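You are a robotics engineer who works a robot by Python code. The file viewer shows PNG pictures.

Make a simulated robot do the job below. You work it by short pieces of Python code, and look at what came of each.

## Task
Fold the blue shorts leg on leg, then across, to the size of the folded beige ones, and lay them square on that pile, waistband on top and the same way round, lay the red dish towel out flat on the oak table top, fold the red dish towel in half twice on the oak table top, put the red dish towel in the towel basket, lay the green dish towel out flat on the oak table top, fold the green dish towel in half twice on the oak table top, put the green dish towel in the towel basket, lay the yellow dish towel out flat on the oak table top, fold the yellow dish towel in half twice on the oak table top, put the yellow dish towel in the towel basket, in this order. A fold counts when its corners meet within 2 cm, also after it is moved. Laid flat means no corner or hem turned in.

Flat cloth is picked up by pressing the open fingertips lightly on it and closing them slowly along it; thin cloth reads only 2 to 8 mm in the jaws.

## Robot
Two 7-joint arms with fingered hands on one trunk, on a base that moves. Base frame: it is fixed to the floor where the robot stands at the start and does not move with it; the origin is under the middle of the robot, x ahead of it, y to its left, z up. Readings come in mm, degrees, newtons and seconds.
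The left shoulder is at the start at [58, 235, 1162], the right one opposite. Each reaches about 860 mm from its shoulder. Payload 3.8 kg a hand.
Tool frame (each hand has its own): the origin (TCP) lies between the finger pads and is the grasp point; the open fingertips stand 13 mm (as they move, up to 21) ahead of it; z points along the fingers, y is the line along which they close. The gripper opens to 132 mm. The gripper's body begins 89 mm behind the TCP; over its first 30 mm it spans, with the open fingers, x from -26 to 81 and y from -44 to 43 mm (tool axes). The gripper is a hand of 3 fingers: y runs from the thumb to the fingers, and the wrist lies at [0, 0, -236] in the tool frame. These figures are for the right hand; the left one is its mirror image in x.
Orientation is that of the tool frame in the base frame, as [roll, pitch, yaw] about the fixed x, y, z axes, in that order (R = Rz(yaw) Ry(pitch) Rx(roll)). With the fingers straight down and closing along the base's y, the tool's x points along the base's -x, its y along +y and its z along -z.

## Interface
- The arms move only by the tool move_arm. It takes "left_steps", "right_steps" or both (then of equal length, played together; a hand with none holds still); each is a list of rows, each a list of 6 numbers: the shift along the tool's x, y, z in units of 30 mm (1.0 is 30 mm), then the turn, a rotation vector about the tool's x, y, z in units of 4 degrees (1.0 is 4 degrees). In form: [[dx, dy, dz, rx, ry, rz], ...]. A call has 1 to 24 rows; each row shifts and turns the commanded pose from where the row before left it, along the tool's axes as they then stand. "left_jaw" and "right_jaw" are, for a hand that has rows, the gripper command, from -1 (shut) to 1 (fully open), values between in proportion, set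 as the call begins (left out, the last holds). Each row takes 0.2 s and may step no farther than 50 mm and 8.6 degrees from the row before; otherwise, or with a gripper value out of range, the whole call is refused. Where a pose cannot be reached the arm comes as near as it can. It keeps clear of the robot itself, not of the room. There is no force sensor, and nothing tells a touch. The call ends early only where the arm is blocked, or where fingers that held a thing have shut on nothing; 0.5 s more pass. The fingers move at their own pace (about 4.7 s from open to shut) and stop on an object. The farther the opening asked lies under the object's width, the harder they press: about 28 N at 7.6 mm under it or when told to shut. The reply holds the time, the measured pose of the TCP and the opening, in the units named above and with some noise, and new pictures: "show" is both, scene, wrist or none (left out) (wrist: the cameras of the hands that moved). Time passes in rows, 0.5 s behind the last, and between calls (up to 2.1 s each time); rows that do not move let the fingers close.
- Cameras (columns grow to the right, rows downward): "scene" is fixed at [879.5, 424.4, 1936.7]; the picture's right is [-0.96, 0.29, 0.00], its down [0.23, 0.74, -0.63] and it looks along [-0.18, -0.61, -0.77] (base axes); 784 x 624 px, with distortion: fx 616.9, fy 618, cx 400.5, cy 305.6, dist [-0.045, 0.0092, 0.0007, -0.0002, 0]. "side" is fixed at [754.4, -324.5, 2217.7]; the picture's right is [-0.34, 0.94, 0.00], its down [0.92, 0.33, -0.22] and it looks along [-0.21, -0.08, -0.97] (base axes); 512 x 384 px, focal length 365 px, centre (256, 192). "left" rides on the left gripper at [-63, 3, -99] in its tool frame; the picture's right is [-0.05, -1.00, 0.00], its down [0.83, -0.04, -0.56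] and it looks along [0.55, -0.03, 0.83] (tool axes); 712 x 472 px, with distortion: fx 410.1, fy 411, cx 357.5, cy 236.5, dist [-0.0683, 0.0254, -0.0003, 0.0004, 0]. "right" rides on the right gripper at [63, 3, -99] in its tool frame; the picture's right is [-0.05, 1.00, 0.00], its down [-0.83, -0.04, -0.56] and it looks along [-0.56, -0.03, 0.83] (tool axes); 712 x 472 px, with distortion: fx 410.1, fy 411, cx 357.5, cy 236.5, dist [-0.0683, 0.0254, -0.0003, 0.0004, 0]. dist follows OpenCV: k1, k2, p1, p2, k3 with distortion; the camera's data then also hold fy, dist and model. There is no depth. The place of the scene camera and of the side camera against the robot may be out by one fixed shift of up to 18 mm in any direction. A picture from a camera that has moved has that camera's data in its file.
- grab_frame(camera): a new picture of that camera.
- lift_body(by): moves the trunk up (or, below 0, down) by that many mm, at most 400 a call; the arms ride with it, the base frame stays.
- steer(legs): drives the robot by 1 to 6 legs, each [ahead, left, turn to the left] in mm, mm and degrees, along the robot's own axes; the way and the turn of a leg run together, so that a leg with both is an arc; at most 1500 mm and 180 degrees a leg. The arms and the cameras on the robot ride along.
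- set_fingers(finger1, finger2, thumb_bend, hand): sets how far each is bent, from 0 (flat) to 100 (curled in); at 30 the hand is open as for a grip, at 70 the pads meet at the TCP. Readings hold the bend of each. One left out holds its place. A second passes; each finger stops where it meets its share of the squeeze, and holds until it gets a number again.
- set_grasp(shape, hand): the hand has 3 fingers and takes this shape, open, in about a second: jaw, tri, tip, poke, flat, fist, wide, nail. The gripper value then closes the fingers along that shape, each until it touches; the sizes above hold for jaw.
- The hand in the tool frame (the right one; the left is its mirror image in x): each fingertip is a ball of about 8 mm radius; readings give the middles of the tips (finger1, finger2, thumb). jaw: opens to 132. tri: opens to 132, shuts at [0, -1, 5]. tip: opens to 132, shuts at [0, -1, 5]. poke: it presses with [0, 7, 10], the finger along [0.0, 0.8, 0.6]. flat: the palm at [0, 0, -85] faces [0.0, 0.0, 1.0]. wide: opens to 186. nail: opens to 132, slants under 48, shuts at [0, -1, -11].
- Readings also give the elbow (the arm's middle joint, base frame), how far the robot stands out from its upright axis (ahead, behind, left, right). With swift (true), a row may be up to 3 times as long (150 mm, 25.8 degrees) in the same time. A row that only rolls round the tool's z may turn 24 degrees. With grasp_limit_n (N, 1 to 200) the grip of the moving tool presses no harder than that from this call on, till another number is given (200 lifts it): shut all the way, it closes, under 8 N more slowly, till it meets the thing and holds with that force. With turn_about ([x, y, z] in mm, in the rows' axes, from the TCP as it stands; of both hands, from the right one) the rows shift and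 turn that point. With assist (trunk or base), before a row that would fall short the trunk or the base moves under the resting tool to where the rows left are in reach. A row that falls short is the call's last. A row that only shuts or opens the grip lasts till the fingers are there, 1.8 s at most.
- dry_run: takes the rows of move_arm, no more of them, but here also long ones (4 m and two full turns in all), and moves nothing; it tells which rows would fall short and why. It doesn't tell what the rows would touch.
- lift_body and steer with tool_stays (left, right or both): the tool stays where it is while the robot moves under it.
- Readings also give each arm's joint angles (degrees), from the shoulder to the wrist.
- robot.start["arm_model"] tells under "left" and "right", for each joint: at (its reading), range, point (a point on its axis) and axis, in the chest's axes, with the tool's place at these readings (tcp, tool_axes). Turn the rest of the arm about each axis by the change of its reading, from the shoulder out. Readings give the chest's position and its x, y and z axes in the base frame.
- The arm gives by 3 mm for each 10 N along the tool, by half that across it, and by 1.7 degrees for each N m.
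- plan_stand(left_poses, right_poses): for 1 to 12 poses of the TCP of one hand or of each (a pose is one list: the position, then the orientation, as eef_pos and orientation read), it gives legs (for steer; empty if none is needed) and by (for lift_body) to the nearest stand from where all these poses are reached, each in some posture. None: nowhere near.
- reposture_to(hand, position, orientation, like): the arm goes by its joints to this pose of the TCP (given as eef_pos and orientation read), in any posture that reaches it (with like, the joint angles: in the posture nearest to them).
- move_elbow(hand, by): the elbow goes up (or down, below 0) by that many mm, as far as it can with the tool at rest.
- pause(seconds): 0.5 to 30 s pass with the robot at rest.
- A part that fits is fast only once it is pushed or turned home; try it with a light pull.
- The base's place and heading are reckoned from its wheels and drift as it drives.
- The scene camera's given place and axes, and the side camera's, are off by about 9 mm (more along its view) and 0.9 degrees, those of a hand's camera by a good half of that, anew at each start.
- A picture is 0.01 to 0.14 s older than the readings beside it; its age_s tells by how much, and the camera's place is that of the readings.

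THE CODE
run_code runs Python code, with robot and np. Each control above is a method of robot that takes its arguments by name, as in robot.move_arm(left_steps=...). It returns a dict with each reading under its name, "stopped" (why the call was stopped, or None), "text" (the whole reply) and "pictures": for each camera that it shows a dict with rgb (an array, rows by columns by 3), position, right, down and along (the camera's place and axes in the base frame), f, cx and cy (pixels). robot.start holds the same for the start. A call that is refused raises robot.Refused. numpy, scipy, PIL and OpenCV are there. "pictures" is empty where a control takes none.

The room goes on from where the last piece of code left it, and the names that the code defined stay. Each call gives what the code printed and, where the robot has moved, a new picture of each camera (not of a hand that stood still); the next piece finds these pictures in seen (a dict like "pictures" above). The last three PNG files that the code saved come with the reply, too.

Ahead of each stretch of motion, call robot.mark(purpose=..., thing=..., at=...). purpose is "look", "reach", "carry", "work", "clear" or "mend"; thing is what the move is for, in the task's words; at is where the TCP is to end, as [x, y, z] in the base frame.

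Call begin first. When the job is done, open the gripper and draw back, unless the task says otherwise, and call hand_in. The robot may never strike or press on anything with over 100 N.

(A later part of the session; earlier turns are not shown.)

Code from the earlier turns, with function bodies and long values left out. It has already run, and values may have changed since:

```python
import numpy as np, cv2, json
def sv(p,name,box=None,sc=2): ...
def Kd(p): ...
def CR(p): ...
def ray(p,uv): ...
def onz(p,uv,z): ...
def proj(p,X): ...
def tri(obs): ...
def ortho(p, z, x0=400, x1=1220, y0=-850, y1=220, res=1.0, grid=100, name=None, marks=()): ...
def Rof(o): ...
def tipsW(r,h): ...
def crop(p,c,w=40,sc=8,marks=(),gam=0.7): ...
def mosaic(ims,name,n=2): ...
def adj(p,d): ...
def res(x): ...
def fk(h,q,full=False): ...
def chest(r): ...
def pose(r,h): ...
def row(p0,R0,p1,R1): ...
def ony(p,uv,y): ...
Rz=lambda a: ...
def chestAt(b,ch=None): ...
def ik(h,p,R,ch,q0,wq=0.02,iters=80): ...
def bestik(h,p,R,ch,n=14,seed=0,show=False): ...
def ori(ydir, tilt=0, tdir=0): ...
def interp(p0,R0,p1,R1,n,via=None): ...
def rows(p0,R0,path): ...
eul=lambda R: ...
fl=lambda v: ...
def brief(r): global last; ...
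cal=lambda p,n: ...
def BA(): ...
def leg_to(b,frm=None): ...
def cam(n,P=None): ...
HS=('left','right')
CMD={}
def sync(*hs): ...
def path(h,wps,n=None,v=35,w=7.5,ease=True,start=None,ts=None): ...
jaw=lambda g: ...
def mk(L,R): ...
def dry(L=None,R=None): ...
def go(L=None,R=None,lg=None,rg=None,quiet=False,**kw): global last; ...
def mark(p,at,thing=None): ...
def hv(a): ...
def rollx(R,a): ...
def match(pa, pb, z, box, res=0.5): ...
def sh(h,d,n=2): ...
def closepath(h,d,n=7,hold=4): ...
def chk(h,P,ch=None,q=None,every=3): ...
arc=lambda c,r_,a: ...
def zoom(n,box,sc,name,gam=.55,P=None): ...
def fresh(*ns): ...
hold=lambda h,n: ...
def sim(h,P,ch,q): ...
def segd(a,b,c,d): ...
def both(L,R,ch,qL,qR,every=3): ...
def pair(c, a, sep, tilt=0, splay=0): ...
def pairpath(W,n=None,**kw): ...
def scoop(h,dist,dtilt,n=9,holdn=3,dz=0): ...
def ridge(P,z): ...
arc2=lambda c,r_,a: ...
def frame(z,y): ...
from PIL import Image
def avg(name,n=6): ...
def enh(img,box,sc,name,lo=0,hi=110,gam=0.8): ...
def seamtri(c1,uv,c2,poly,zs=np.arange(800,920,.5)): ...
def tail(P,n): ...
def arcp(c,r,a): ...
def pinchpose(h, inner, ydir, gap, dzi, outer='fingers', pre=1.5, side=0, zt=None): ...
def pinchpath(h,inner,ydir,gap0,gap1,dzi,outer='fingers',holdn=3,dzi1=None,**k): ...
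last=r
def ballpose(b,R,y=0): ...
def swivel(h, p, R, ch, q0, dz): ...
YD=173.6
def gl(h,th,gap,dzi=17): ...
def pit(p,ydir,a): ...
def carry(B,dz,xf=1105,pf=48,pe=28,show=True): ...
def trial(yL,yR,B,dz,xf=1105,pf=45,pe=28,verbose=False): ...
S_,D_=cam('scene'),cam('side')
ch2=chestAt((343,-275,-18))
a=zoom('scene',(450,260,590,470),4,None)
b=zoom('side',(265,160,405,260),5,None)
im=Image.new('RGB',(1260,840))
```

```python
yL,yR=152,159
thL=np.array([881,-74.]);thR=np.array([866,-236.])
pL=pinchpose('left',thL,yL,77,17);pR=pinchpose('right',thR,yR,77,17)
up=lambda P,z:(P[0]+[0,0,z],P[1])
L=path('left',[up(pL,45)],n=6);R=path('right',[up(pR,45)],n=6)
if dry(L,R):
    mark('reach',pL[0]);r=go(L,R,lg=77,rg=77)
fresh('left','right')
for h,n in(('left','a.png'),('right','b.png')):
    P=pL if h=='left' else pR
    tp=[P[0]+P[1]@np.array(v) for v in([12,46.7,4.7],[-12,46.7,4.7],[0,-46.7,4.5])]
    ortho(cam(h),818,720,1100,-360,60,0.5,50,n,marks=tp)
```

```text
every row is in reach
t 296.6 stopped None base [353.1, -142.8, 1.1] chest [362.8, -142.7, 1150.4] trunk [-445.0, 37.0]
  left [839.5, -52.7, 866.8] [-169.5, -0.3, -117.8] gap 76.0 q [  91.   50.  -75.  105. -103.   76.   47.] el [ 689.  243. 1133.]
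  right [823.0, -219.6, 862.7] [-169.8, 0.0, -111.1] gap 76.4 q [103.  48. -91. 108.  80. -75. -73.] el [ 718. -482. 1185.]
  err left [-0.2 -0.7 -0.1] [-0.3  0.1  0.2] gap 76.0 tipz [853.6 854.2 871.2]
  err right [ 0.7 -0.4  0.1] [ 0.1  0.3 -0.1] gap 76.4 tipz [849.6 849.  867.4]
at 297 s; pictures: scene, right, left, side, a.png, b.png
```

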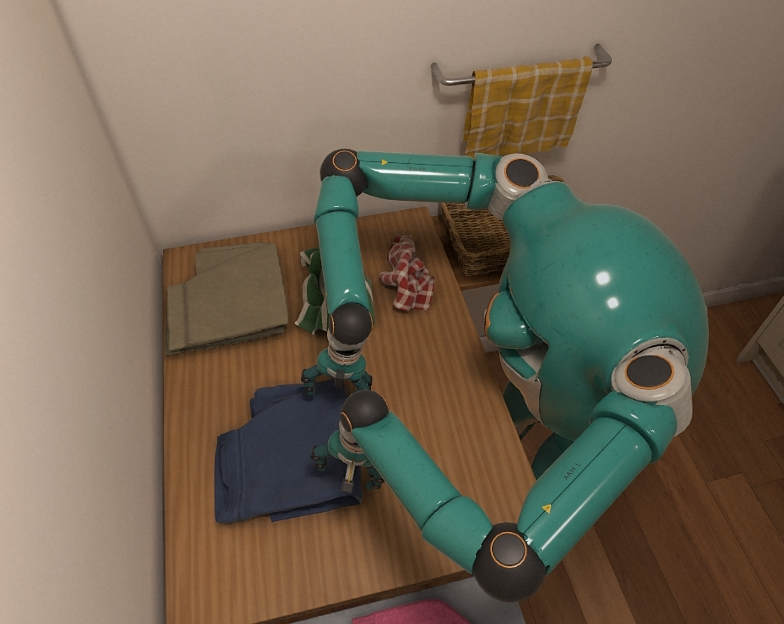

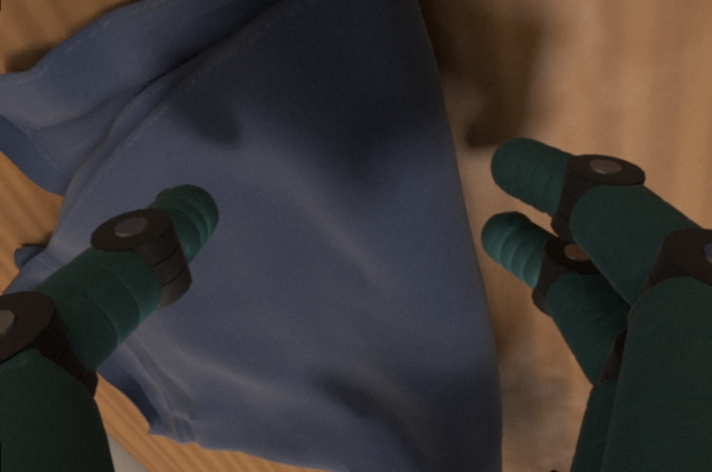

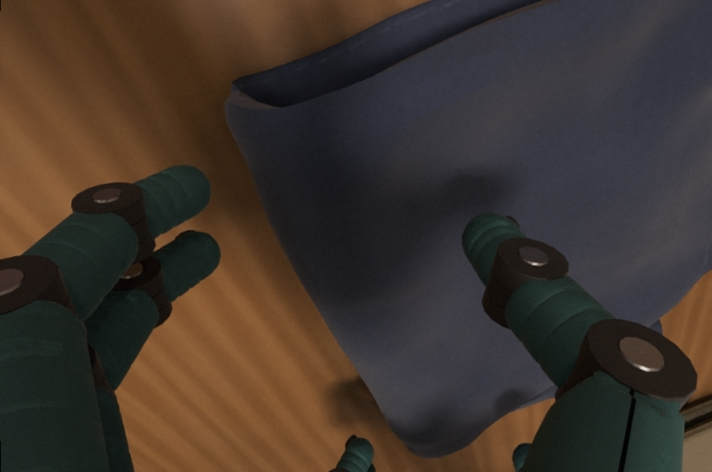

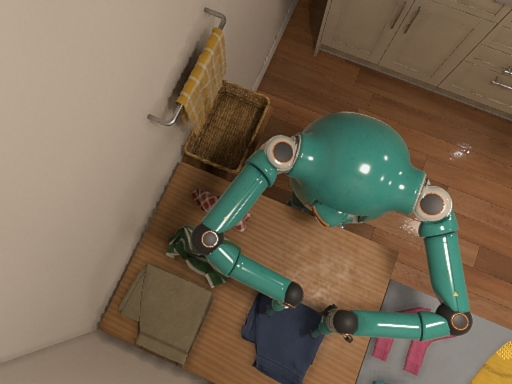

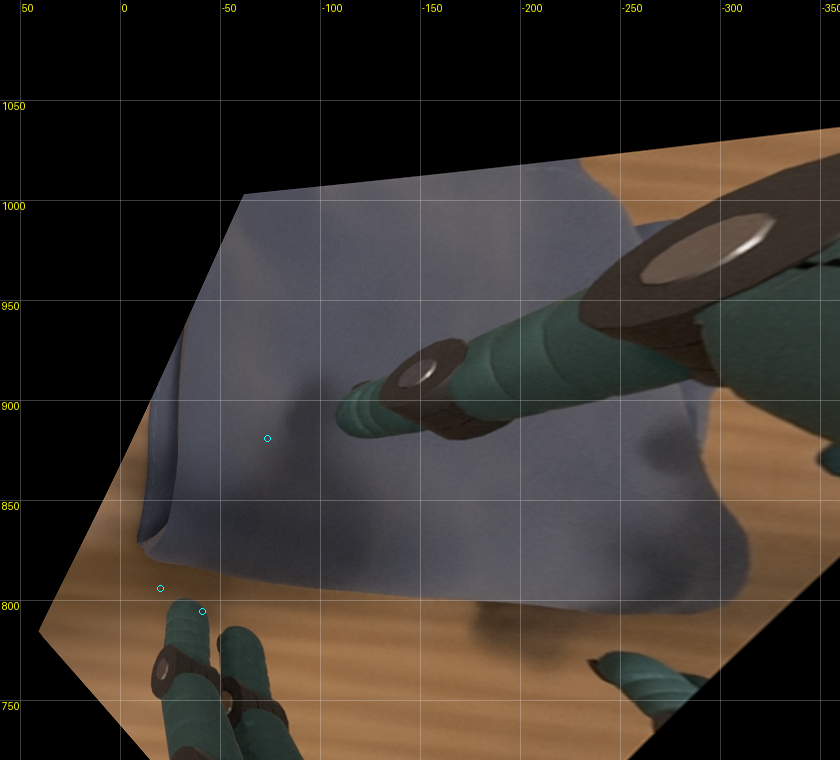

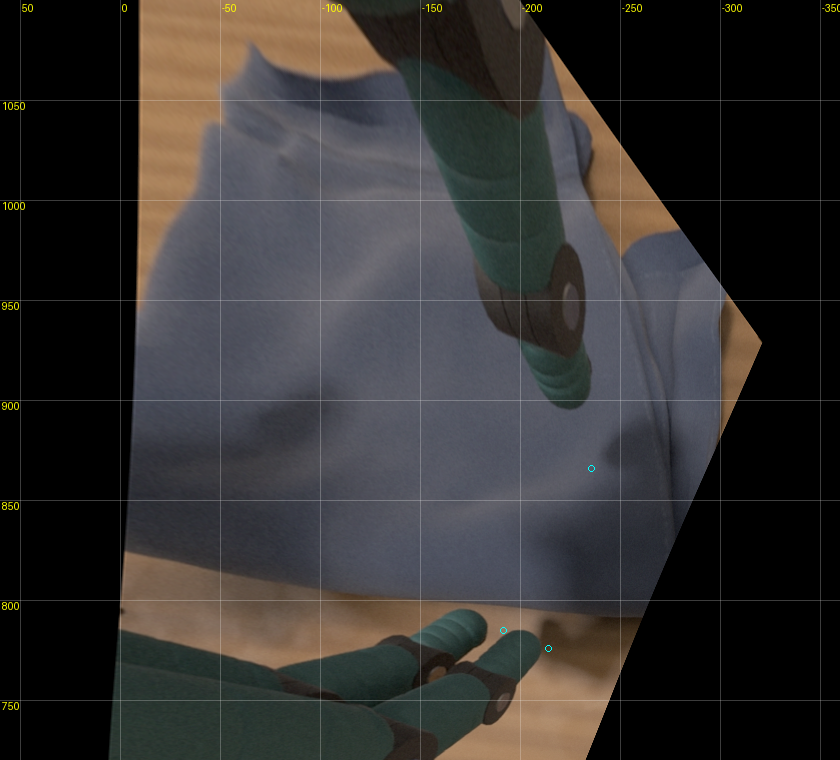

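```python
thR=np.array([865,-242.]);pR=pinchpose('right',thR,yR,77,17)
L=path('left',[pL],n=4);R=path('right',[pR],n=4)
r=go(L,R)
```

```text
t 297.8 stopped None base [353.1, -142.8, 1.1] chest [362.3, -142.6, 1150.7] trunk [-445.0, 37.0]
  left [840.3, -52.5, 824.3] [-169.5, -0.2, -117.8] gap 76.0 q [  87.   48.  -77.  103. -108.   73.   46.] el [ 688.  239. 1109.]
  right [821.2, -225.3, 819.2] [-169.8, 0.0, -111.1] gap 76.0 q [ 99.  46. -93. 106.  75. -72. -73.] el [ 719. -482. 1158.]
  err left [ 0.6 -0.5  2.4] [-0.2  0.1  0.2] gap 76.0 tipz [811.2 811.7 828.7]
  err right [-0.1 -0.1  1.6] [ 0.1  0.3 -0.1] gap 76.0 tipz [806.1 805.2 823.9]
at 298 s; pictures: scene, right, left, side
```

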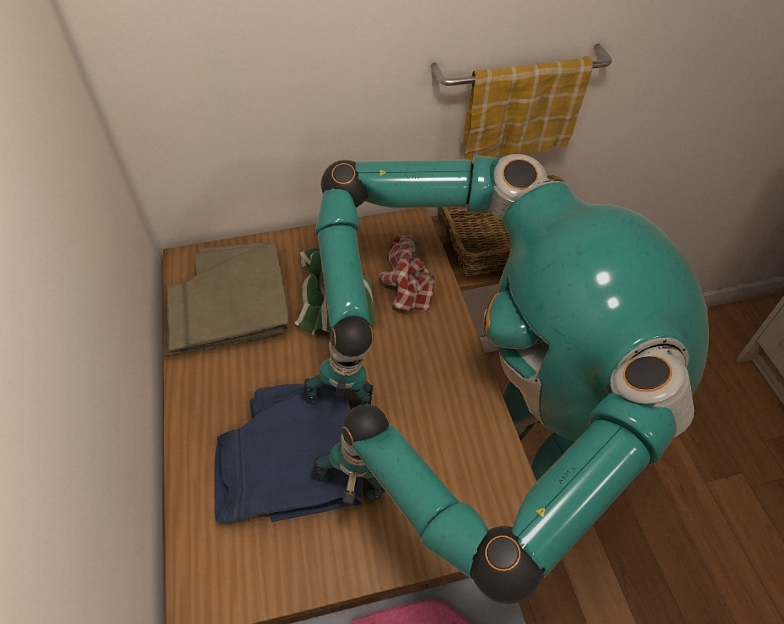

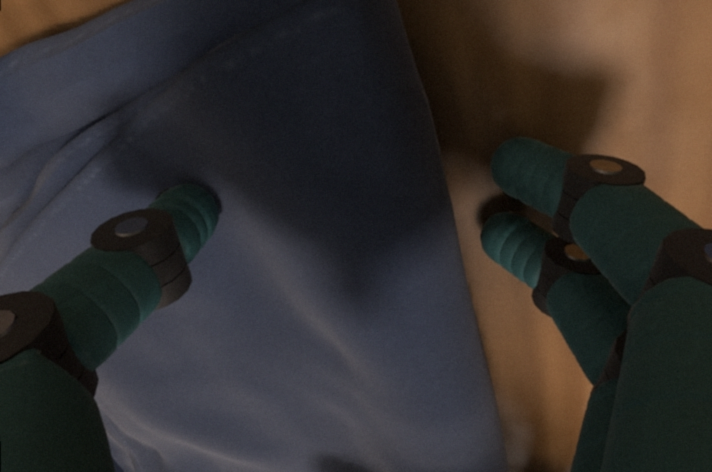

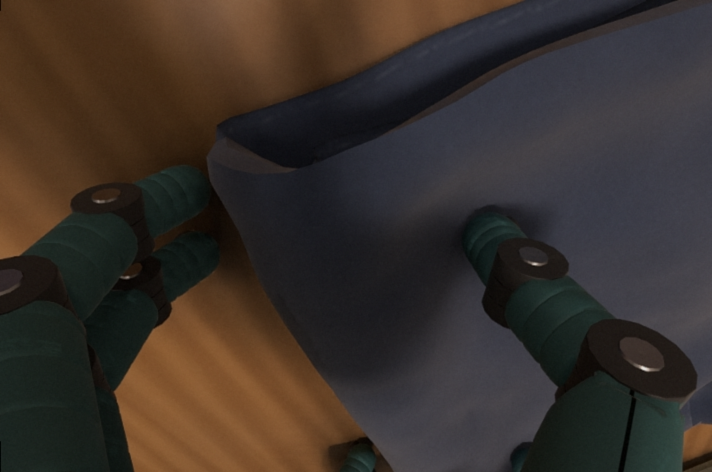

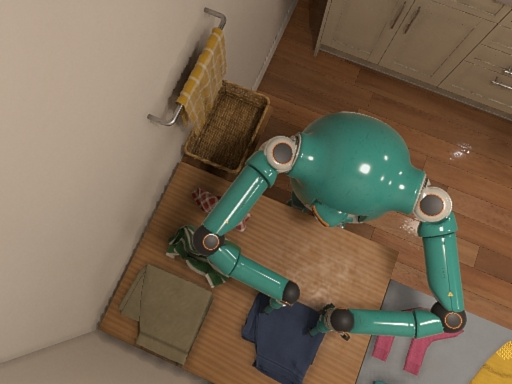

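```python
L=pinchpath('left',thL,yL,76,48,15,holdn=0,dzi1=14,pre=1.0);R=pinchpath('right',thR,yR,76,48,15,holdn=0,dzi1=14,pre=1.5)
r=go(L,R,lg=48,rg=48)
```

```text
t 299.3 stopped None base [353.1, -142.8, 1.1] chest [362.7, -142.6, 1150.5] trunk [-445.0, 37.0]
  left [852.3, -59.2, 821.2] [-167.5, -0.2, -117.8] gap 23.0 q [  87.   47.  -77.  101. -109.   72.   46.] el [ 690.  235. 1105.]
  right [834.5, -230.7, 816.4] [-167.6, -0.2, -110.9] gap 21.8 q [ 99.  46. -94. 105.  73. -72. -73.] el [ 719. -481. 1157.]
  err left [-0.  -0.4  0.3] [-0.2  0.1  0.2] gap 23.0 tipz [814.1 813.6 822. ]
  err right [-0.2 -0.3  0.3] [-0.1  0.2  0.1] gap 21.8 tipz [809.3 808.7 817.8]
at 299 s; pictures: scene, right, left, side
```

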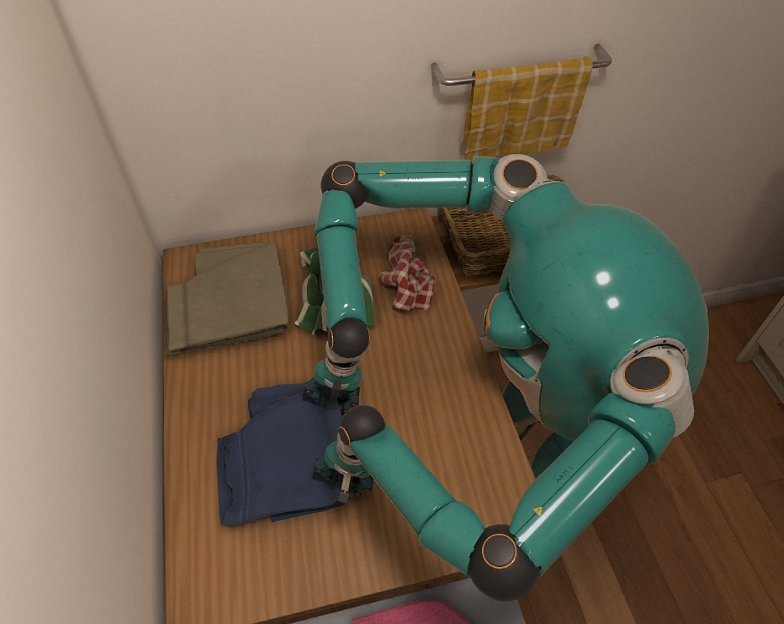

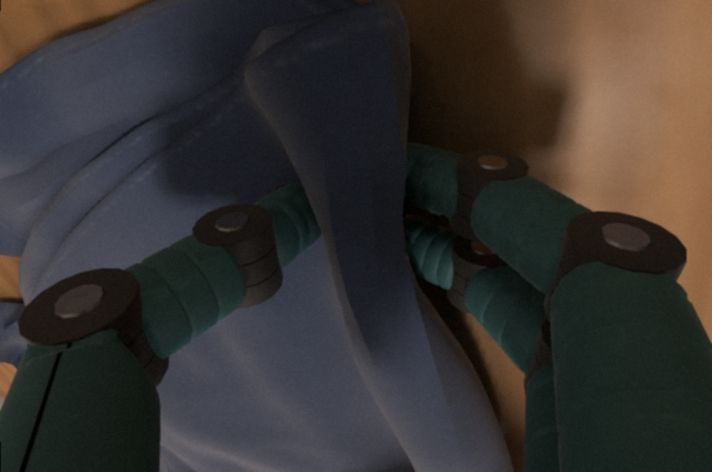

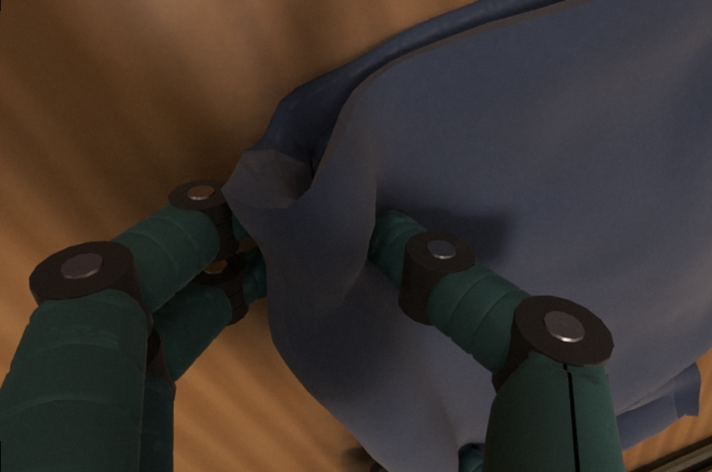

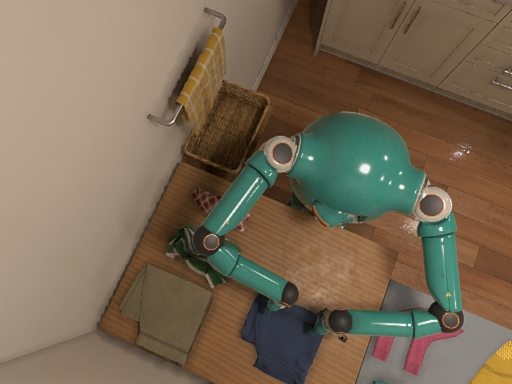

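```python
for h in HS: print(h,last[h+'_fingertips'],last[h+'_bend'],tipsW(last,h).round())
enh(avg('right',4),(100,0,600,472),2,'a.png',0,120)
enh(avg('left',4),(100,0,600,472),2,'b.png',0,120)
```

```text
left [[-11.4, 17.6, 3.3], [11.4, 18.6, 3.7], [-0.6, -16.2, 2.8]] [64.0, 65.0, 64.0] [[843. -41. 814.]
 [832. -61. 814.]
 [867. -66. 822.]]
right [[12.1, 16.3, 3.7], [-12.2, 16.9, 4.1], [0.1, -16.0, 2.1]] [66.0, 65.0, 64.0] [[ 816. -237.  809.]
 [ 824. -214.  809.]
 [ 849. -237.  818.]]
at 301 s; pictures: a.png, b.png
```

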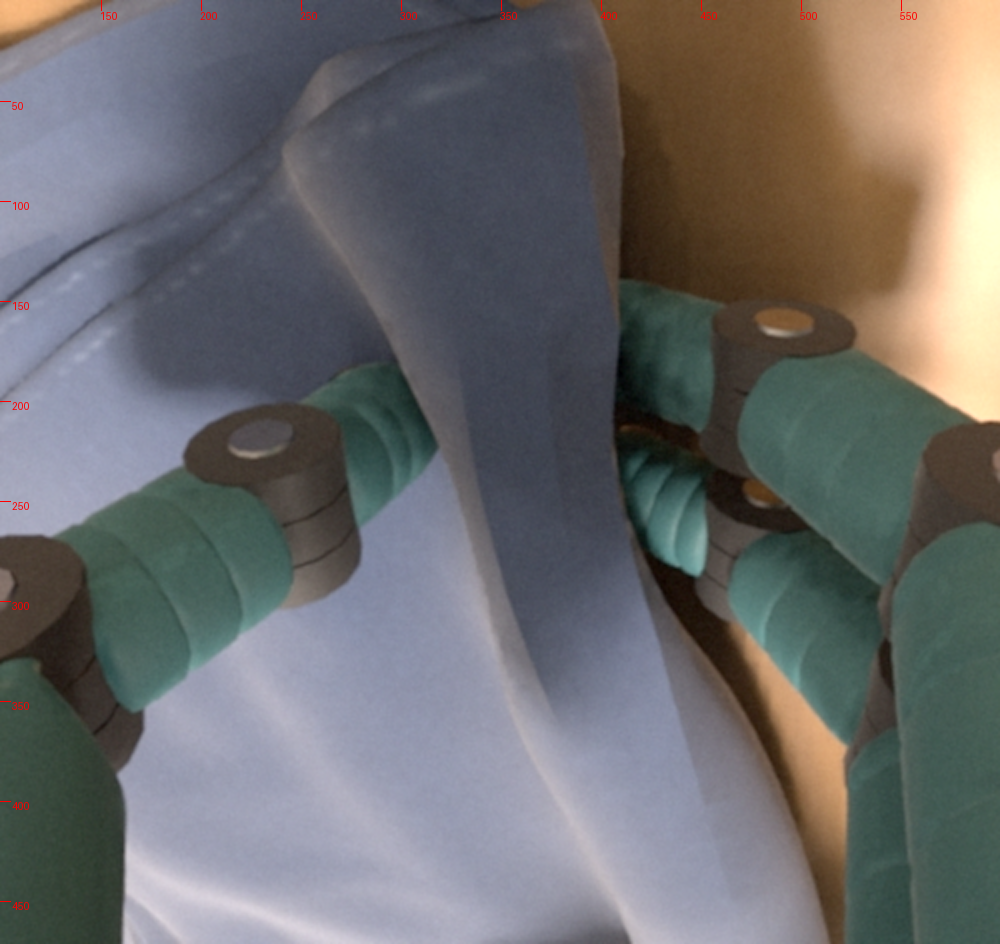

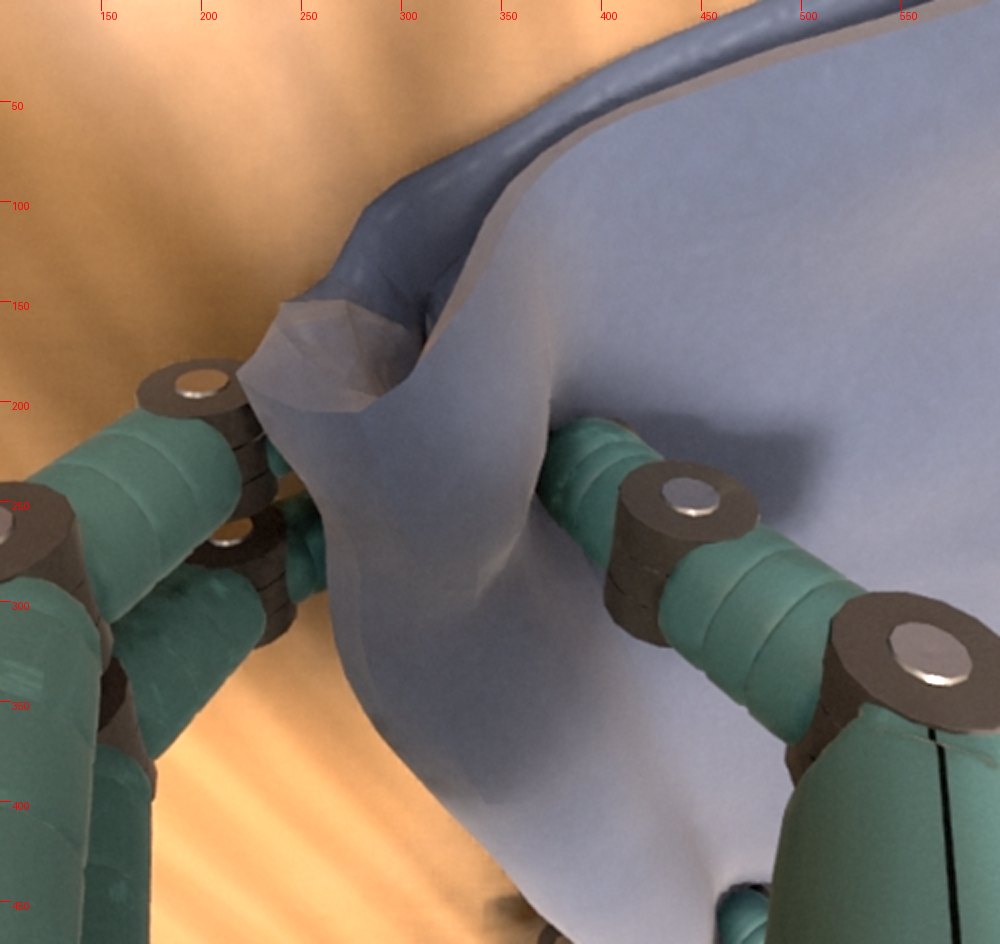

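```python
gL,gR=CMD['left'][0].copy(),CMD['right'][0].copy()
f=hv(YD-180)
L=hold('left',3);R=hold('right',3)
go(L,R,lg=0,rg=0,quiet=True)
print(last['left_fingertips'],last['right_fingertips'])
mark('carry',[926,-492,845])
L=path('left',[pit(gL+f*25+[0,0,75],yL,24)],n=5);R=path('right',[pit(gR+f*25+[0,0,75.5],yR,24)],n=5)
r=go(L,R)
print(last['left_fingertips'],last['right_fingertips'])
zoom('scene',(200,330,420,540),4,'a.png')
```

```text
err left [ 0.6 -0.9  0.6] [-0.3  0.1  0.2] gap 16.0 tipz [816.1 817.  823.1]
  err right [ 0.4 -0.1  1.1] [-0.   0.2  0.1] gap 14.0 tipz [812.6 811.3 817.3]
[[-12.2, 11.6, 2.9], [12.2, 9.2, 2.6], [0.6, -10.7, 0.8]] [[11.6, 9.0, 2.8], [-12.1, 11.2, 3.6], [0.1, -11.7, 2.5]]
t 303.5 stopped None base [353.1, -142.8, 1.1] chest [363.5, -142.5, 1149.9] trunk [-445.0, 37.0]
  left [877.7, -62.1, 895.9] [-156.0, 0.0, -118.0] gap 15.2 q [  91.   54.  -73.  109. -113.   69.   50.] el [ 681.  259. 1139.]
  right [860.0, -233.5, 892.4] [-156.1, -0.2, -110.9] gap 14.0 q [108.  48. -93. 110.  69. -79. -68.] el [ 718. -477. 1205.]
  err left [ 0.5 -0.6  0. ] [-0. -0. -0.] gap 15.2 tipz [888.8 889.8 898.7]
  err right [ 0.5 -0.3  0.8] [-0.2  0.2  0.1] gap 14.0 tipz [886.2 884.5 894.9]
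[[-11.7, 10.9, 2.9], [12.2, 9.2, 2.6], [0.1, -11.4, 2.0]] [[11.6, 9.0, 2.8], [-12.1, 11.2, 3.6], [0.1, -11.7, 2.5]]
at 303 s; pictures: scene, right, left, side, a.png
```

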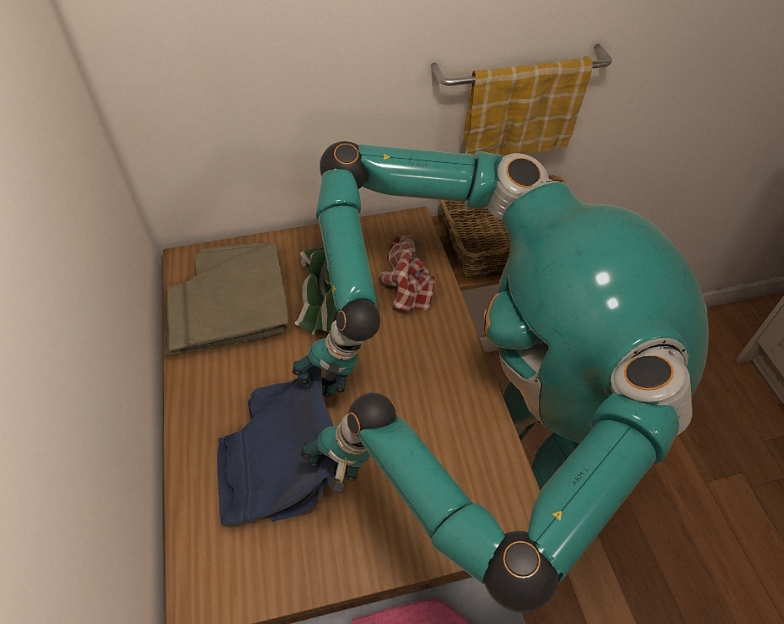

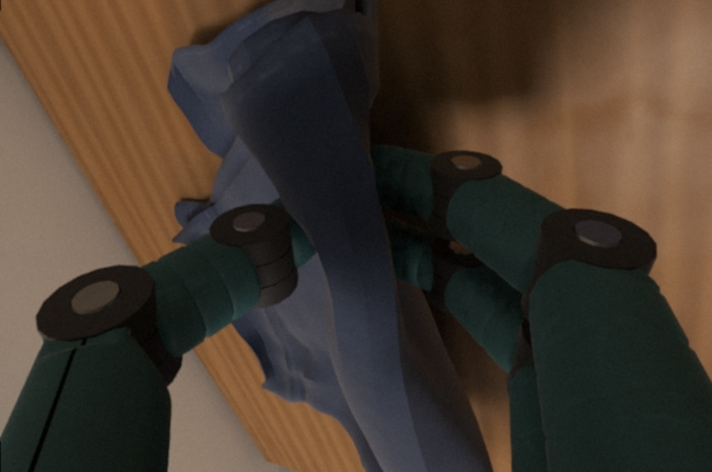

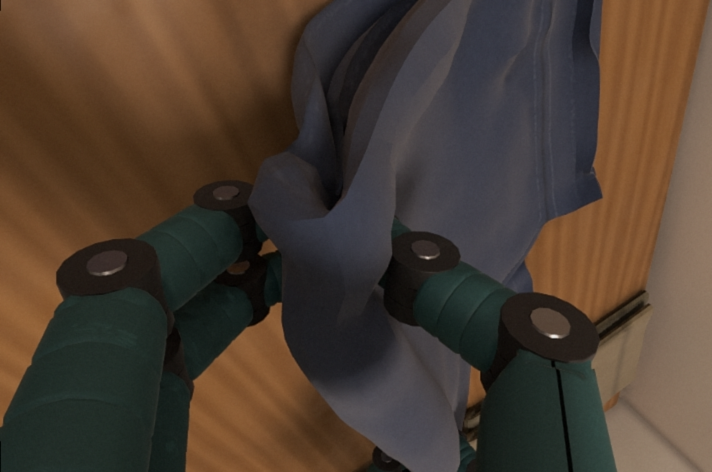

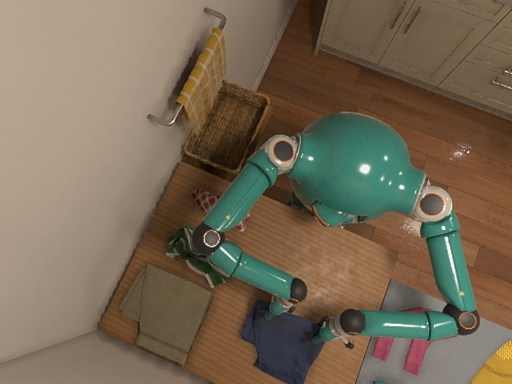

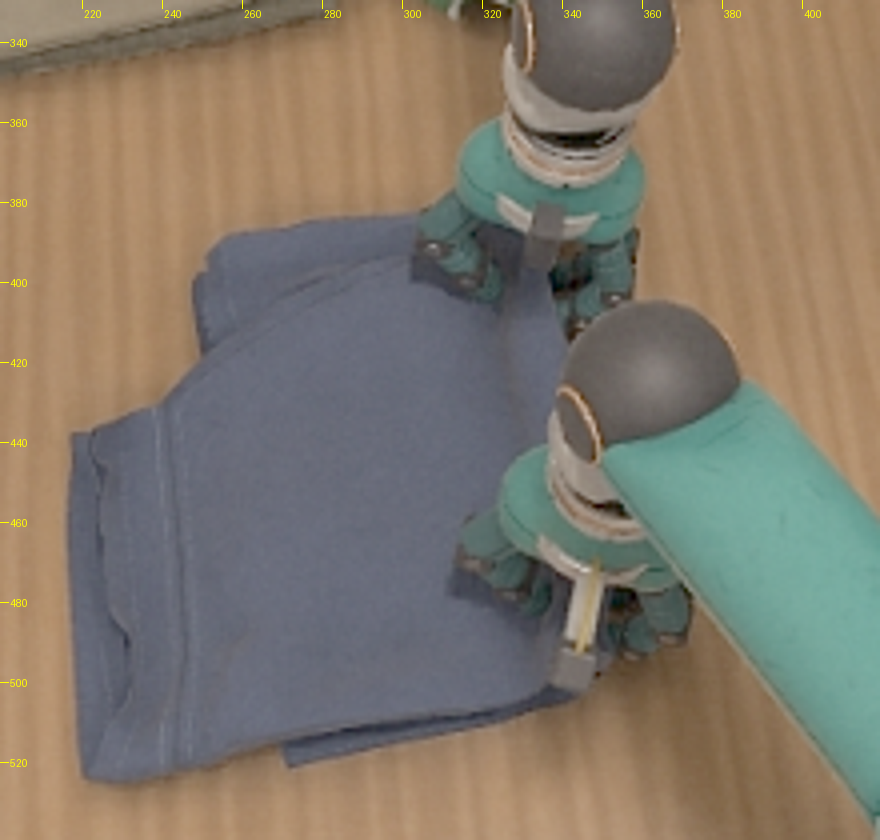

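```python
L=path('left',[pit(gL+f*85+[0,0,165],yL,30),pit(gL+f*120+[0,0,275],yL,35)],n=10);R=path('right',[pit(gR+f*85+[0,0,166],yR,30),pit(gR+f*120+[0,0,277],yR,35)],n=10)
if dry(L,R): r=go(L,R)
print(last['left_fingertips'],last['right_fingertips'])
zoom('scene',(180,300,420,540),4,'a.png')
```

```text
every row is in reach
t 305.8 stopped None base [353.1, -142.8, 1.1] chest [364.1, -142.6, 1149.6] trunk [-445.0, 37.0]
  left [972.9, -73.1, 1095.1] [-145.0, 0.1, -118.1] gap 14.8 q [ 107.   53.  -64.   91. -100.   73.   34.] el [ 691.  232. 1221.]
  right [955.4, -244.2, 1093.2] [-145.3, 0.1, -111.2] gap 14.0 q [124.  50. -86.  93.  78. -88. -88.] el [ 698. -464. 1292.]
  err left [ 1.3 -1.  -0.8] [ 0.1 -0.  -0.1] gap 14.8 tipz [1086.5 1088.2 1100. ]
  err right [ 1.4 -0.5  0.1] [ 0.2  0.2 -0.2] gap 14.0 tipz [1086.  1083.9 1097.8]
[[-11.7, 10.9, 2.9], [12.1, 8.9, 2.2], [0.1, -11.4, 2.0]] [[11.1, 9.8, 1.9], [-12.1, 11.2, 3.6], [0.1, -11.7, 2.5]]
at 306 s; pictures: scene, right, left, side, a.png
```

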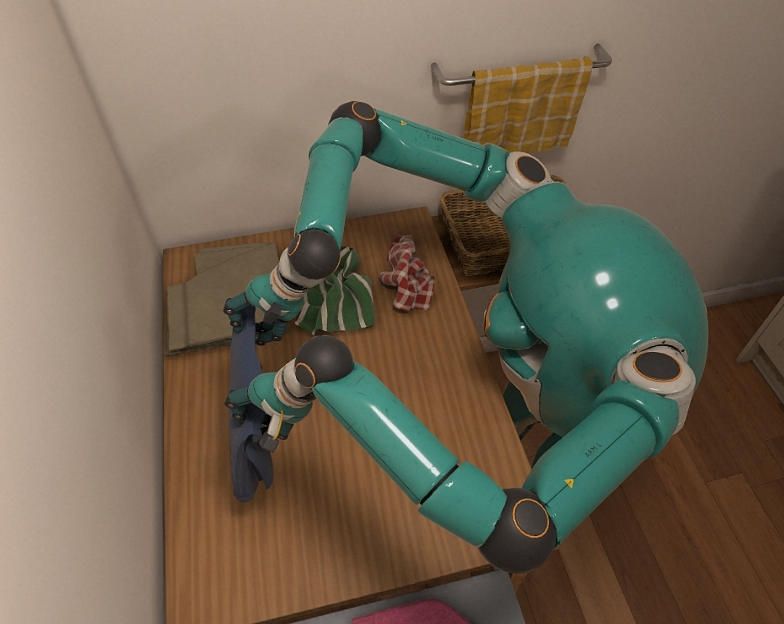

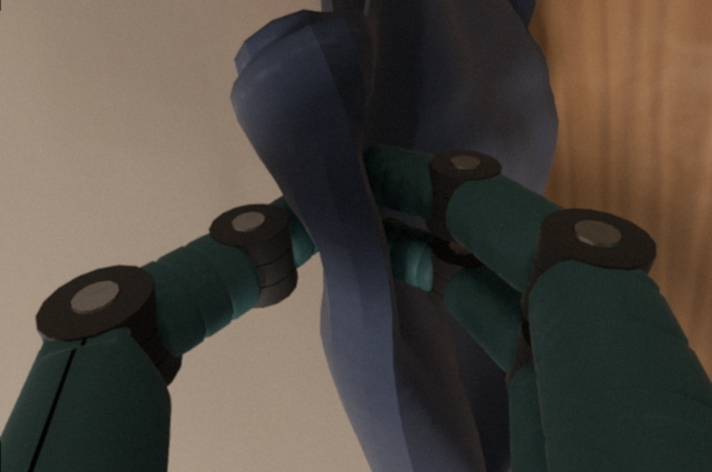

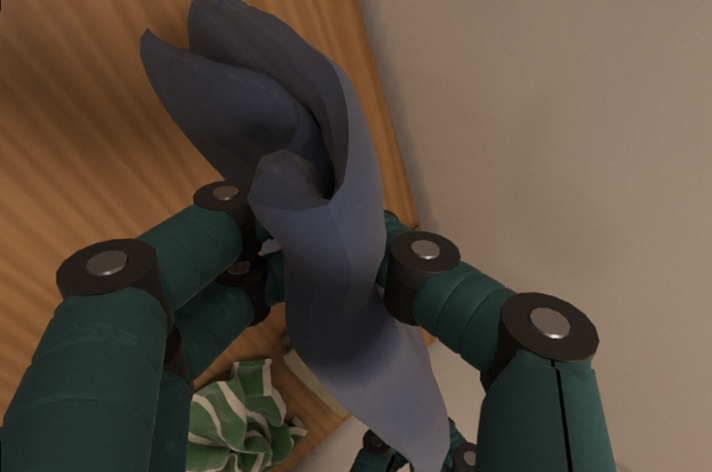

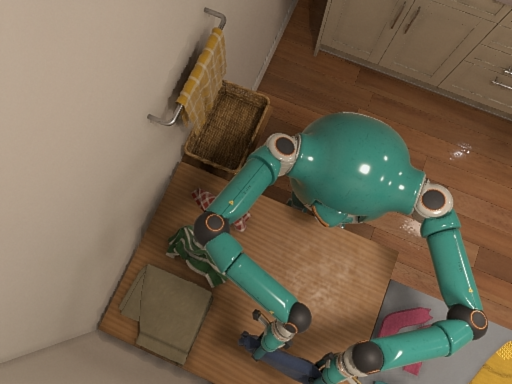

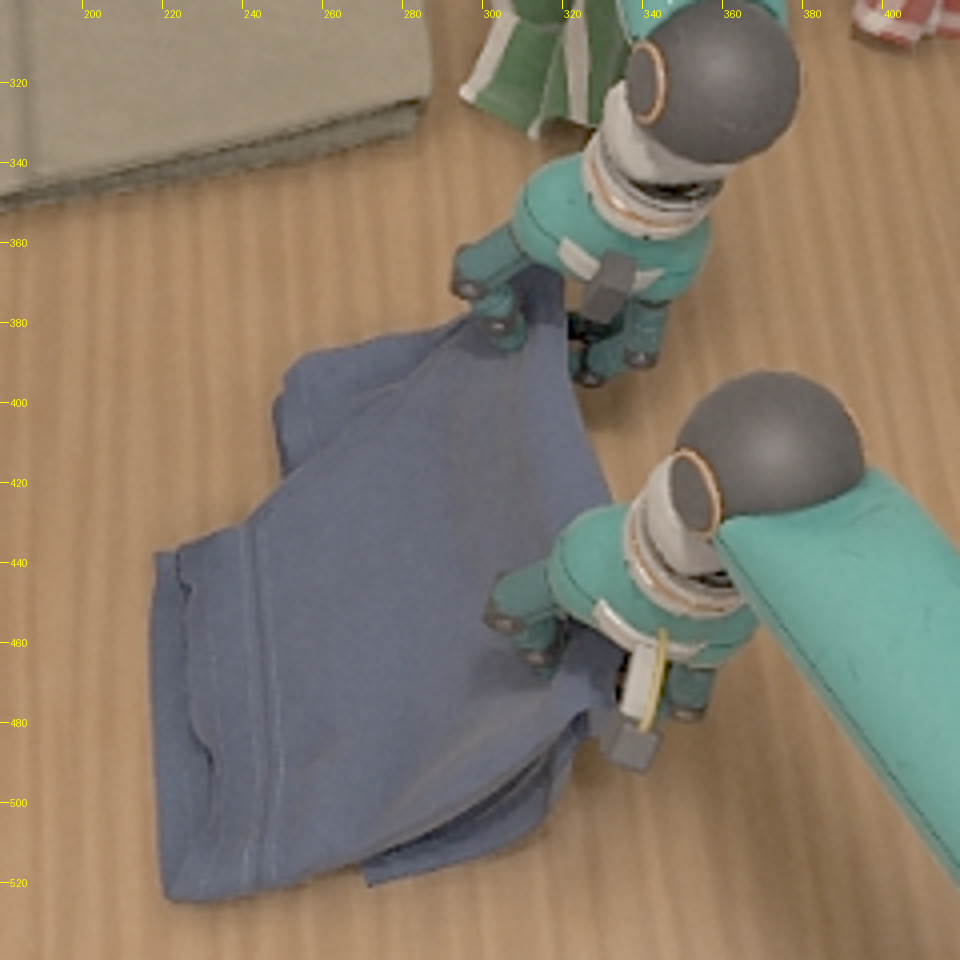

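```python
enh(avg('scene',4),(190,280,330,520),4,'a.png',0,200)
enh(avg('left',4),(60,0,460,300),2.5,'b.png',0,130)
enh(avg('side',4),(225,300,365,384),7,'c.png',0,200)
```

```text
at 309 s; pictures: a.png, b.png, c.png
```

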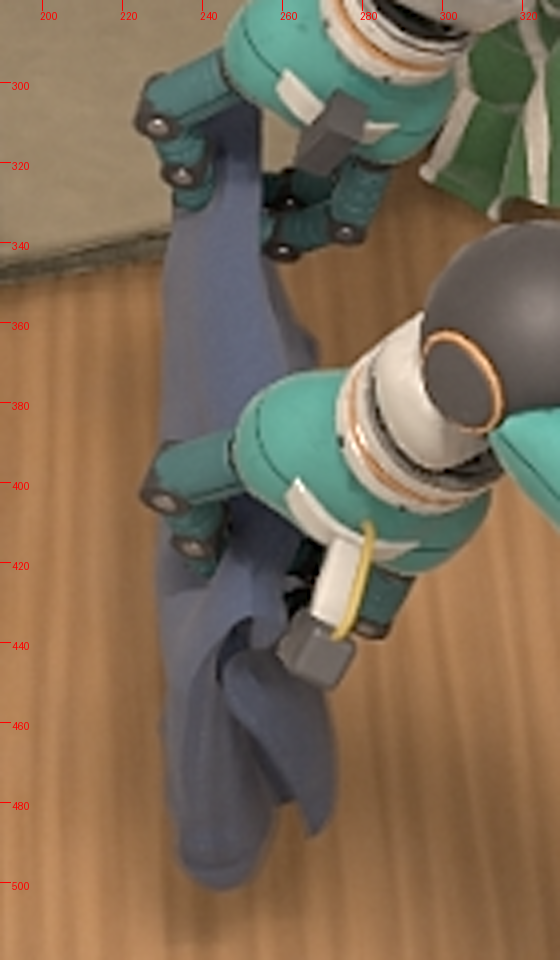

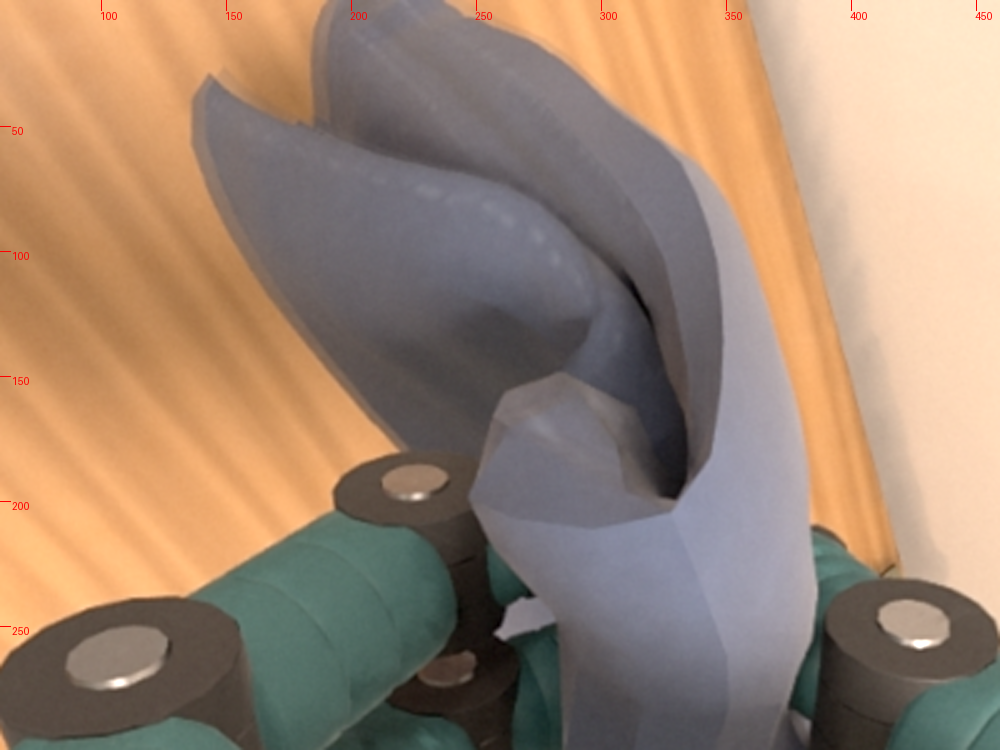

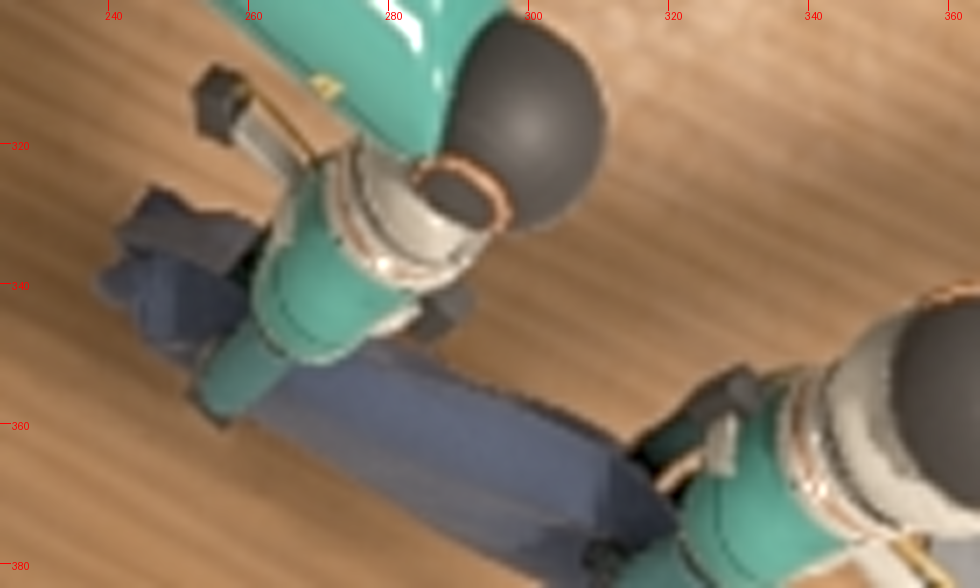

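```python
S_,D_,L_,R_=cam('scene'),cam('side'),cam('left'),cam('right')
print('leg inner hem',tri([(S_,(267,488)),(L_,(143,30))]))
print('waist',tri([(S_,(245,501)),(L_,(205,-8))]))
for z in(860,870,880,890): print(z,onz(S_,(245,501),z).round(),onz(S_,(235,495),z).round())
for z in (940,960,980): print(z,onz(D_,(247,327),z).round(),onz(D_,(241,333),z).round())
print(proj(S_,np.array([972.9,-73.1,1095.1])),proj(S_,np.array([955.4,-244.2,1093.2])))
```

```text
leg inner hem (array([976.4, -35.2, 918.1]), [3.5329794136957355, 3.5329794136958044])
waist (array([1021.4,  -39.1,  888.3]), [6.257646419737769, 6.257646419737957])
860 [1019.  -48.  860.] [1035.  -64.  860.]
870 [1018.  -44.  870.] [1034.  -60.  870.]
880 [1017.  -40.  880.] [1032.  -55.  880.]
890 [1016.  -35.  890.] [1031.  -51.  890.]
940 [ 930. -287.  940.] [ 954. -299.  940.]
960 [ 928. -288.  960.] [ 951. -300.  960.]
980 [ 925. -288.  980.] [ 948. -300.  980.]
[244.1 417.8] [241.3 328.7]
at 309 s; pictures: none, as the robot has not moved
```

```python
r=robot.move_elbow(hand='right',by=110);brief(r)
print(r['text'][-300:])
print(leg_to((343,-275,-18)))
```

```text
t 310.9 stopped None base [353.1, -142.8, 1.1] chest [363.6, -142.9, 1150.4] trunk [-445.0, 37.0]
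  left [972.9, -73.6, 1095.7] [-145.0, 0.1, -118.1] gap 14.8 q [ 106.   53.  -64.   91. -100.   73.   34.] el [ 690.  232. 1221.]
  right [955.5, -244.2, 1093.1] [-145.1, 0.3, -110.8] gap 14.0 q [ 153.   40. -131.   93.  104.  -56.  -88.] el [ 636. -393. 1405.]
5]
right_elbow: [636.1, -393.0, 1405.0]
trunk travel left (down, up): [-445.0, 37.0]
robot x, y, heading: [353.1, -142.8, 1.1]
stands out: [650.0, 280.0, 440.0, 320.0]
chest position: [363.6, -142.9, 1150.4]
chest axes: [[0.9603, 0.0199, -0.2782], [-0.0207, 0.9998, 0.0003], [0.2781, 0.0055, 0.9605]]
[9.47977183063725, -132.8634019154045, -19.1]
at 311 s; pictures: scene, side
```

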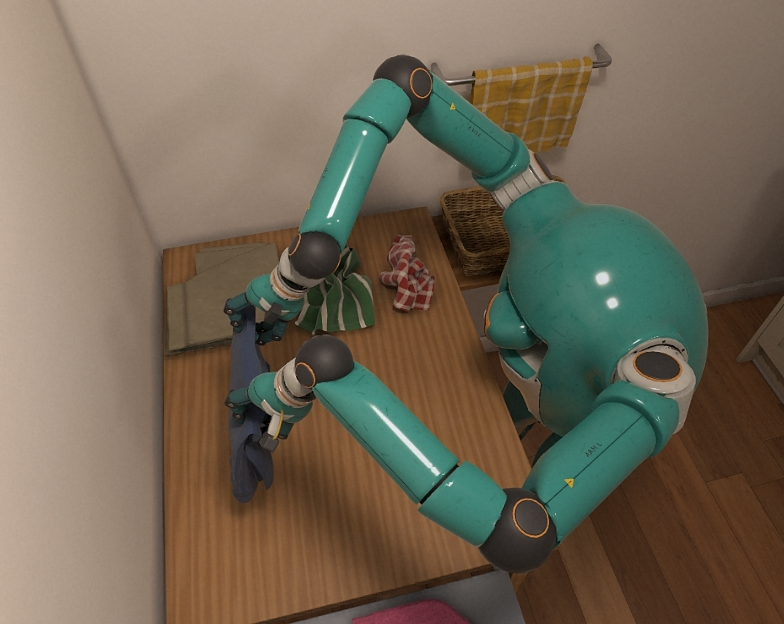

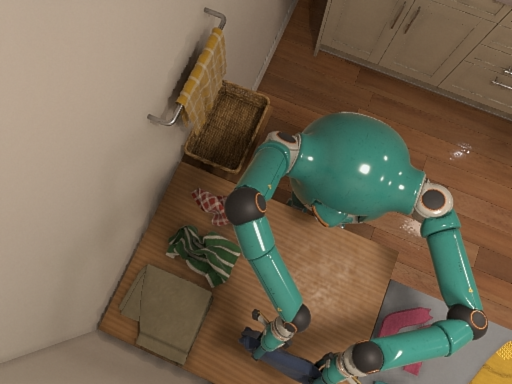

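```python
r=robot.steer(legs=[leg_to((343,-275,-18))]);last=r;sync();brief(r)
print(r['text'][:200])
fresh('left','right')
```

```text
t 314.0 stopped None base [342.0, -277.9, -17.3] chest [352.2, -280.6, 1150.3] trunk [-445.0, 36.0]
  left [951.9, -409.0, 1095.2] [-145.0, -0.1, -136.6] gap 14.4 q [ 106.   53.  -64.   91. -100.   73.   35.] el [ 781.  -30. 1221.]
  right [880.3, -565.3, 1092.9] [-145.1, -0.2, -129.7] gap 14.0 q [ 153.   40. -131.   93.  105.  -57.  -88.] el [ 532. -604. 1404.]
t: 314.0
left_eef_pos: [951.9, -409.0, 1095.2]
left_orientation: [-145.0, -0.1, -136.6]
left_finger_gap: 14.4
left_shape: jaw
left_bend: [70.0, 70.0, 67.0]
left_fingertips: [[-12.3, 10.7, 3.2], [12.1,
at 314 s; pictures: scene, right, left, side
```

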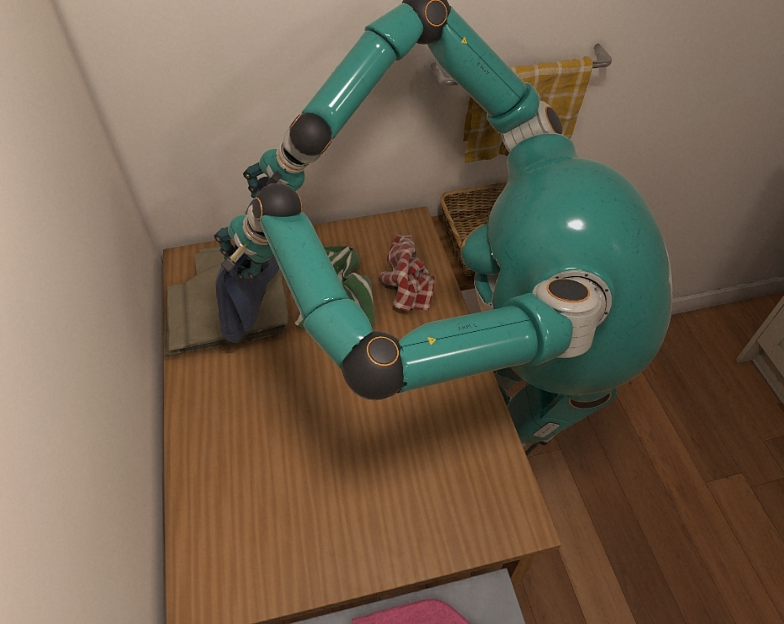

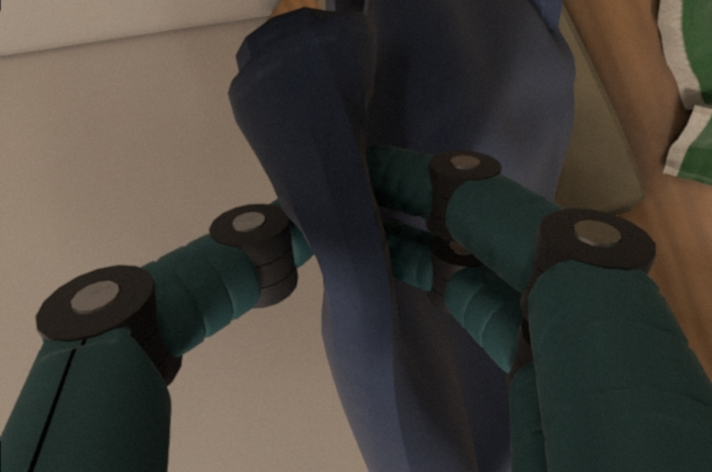

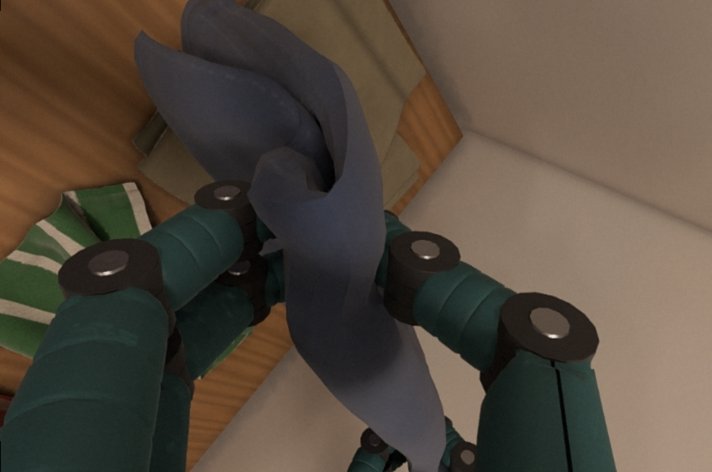

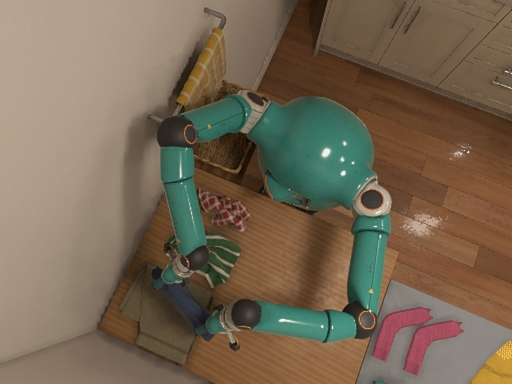

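```python
fresh('scene','side','left','right')
ortho(cam('left'),822,780,1200,-820,-380,0.5,50,'a.png')
ortho(cam('right'),822,700,1120,-820,-380,0.5,50,'b.png')
S_,D_=cam('scene'),cam('side')
print(tri([(S_,(373,365)),(D_,(361,321))]),last['left_elbow'])
print(tri([(S_,(427,19)),(D_,(176,132))]),last['right_elbow'])
print('table corner',onz(cam('left'),(463,135),801))
ortho(D_,822,780,1200,-820,-380,0.5,50,'c.png')
```

```text
(array([ 779.9,  -25.8, 1226.2]), [0.9369631090233018, 0.9369631090233961]) [781.0, -29.9, 1221.1]
(array([ 518.7, -610.3, 1393.2]), [1.676109956605471, 1.6761099566051092]) [531.8, -604.0, 1403.9]
table corner [1140.4 -797.2  801. ]
at 317 s; pictures: a.png, b.png, c.png
```

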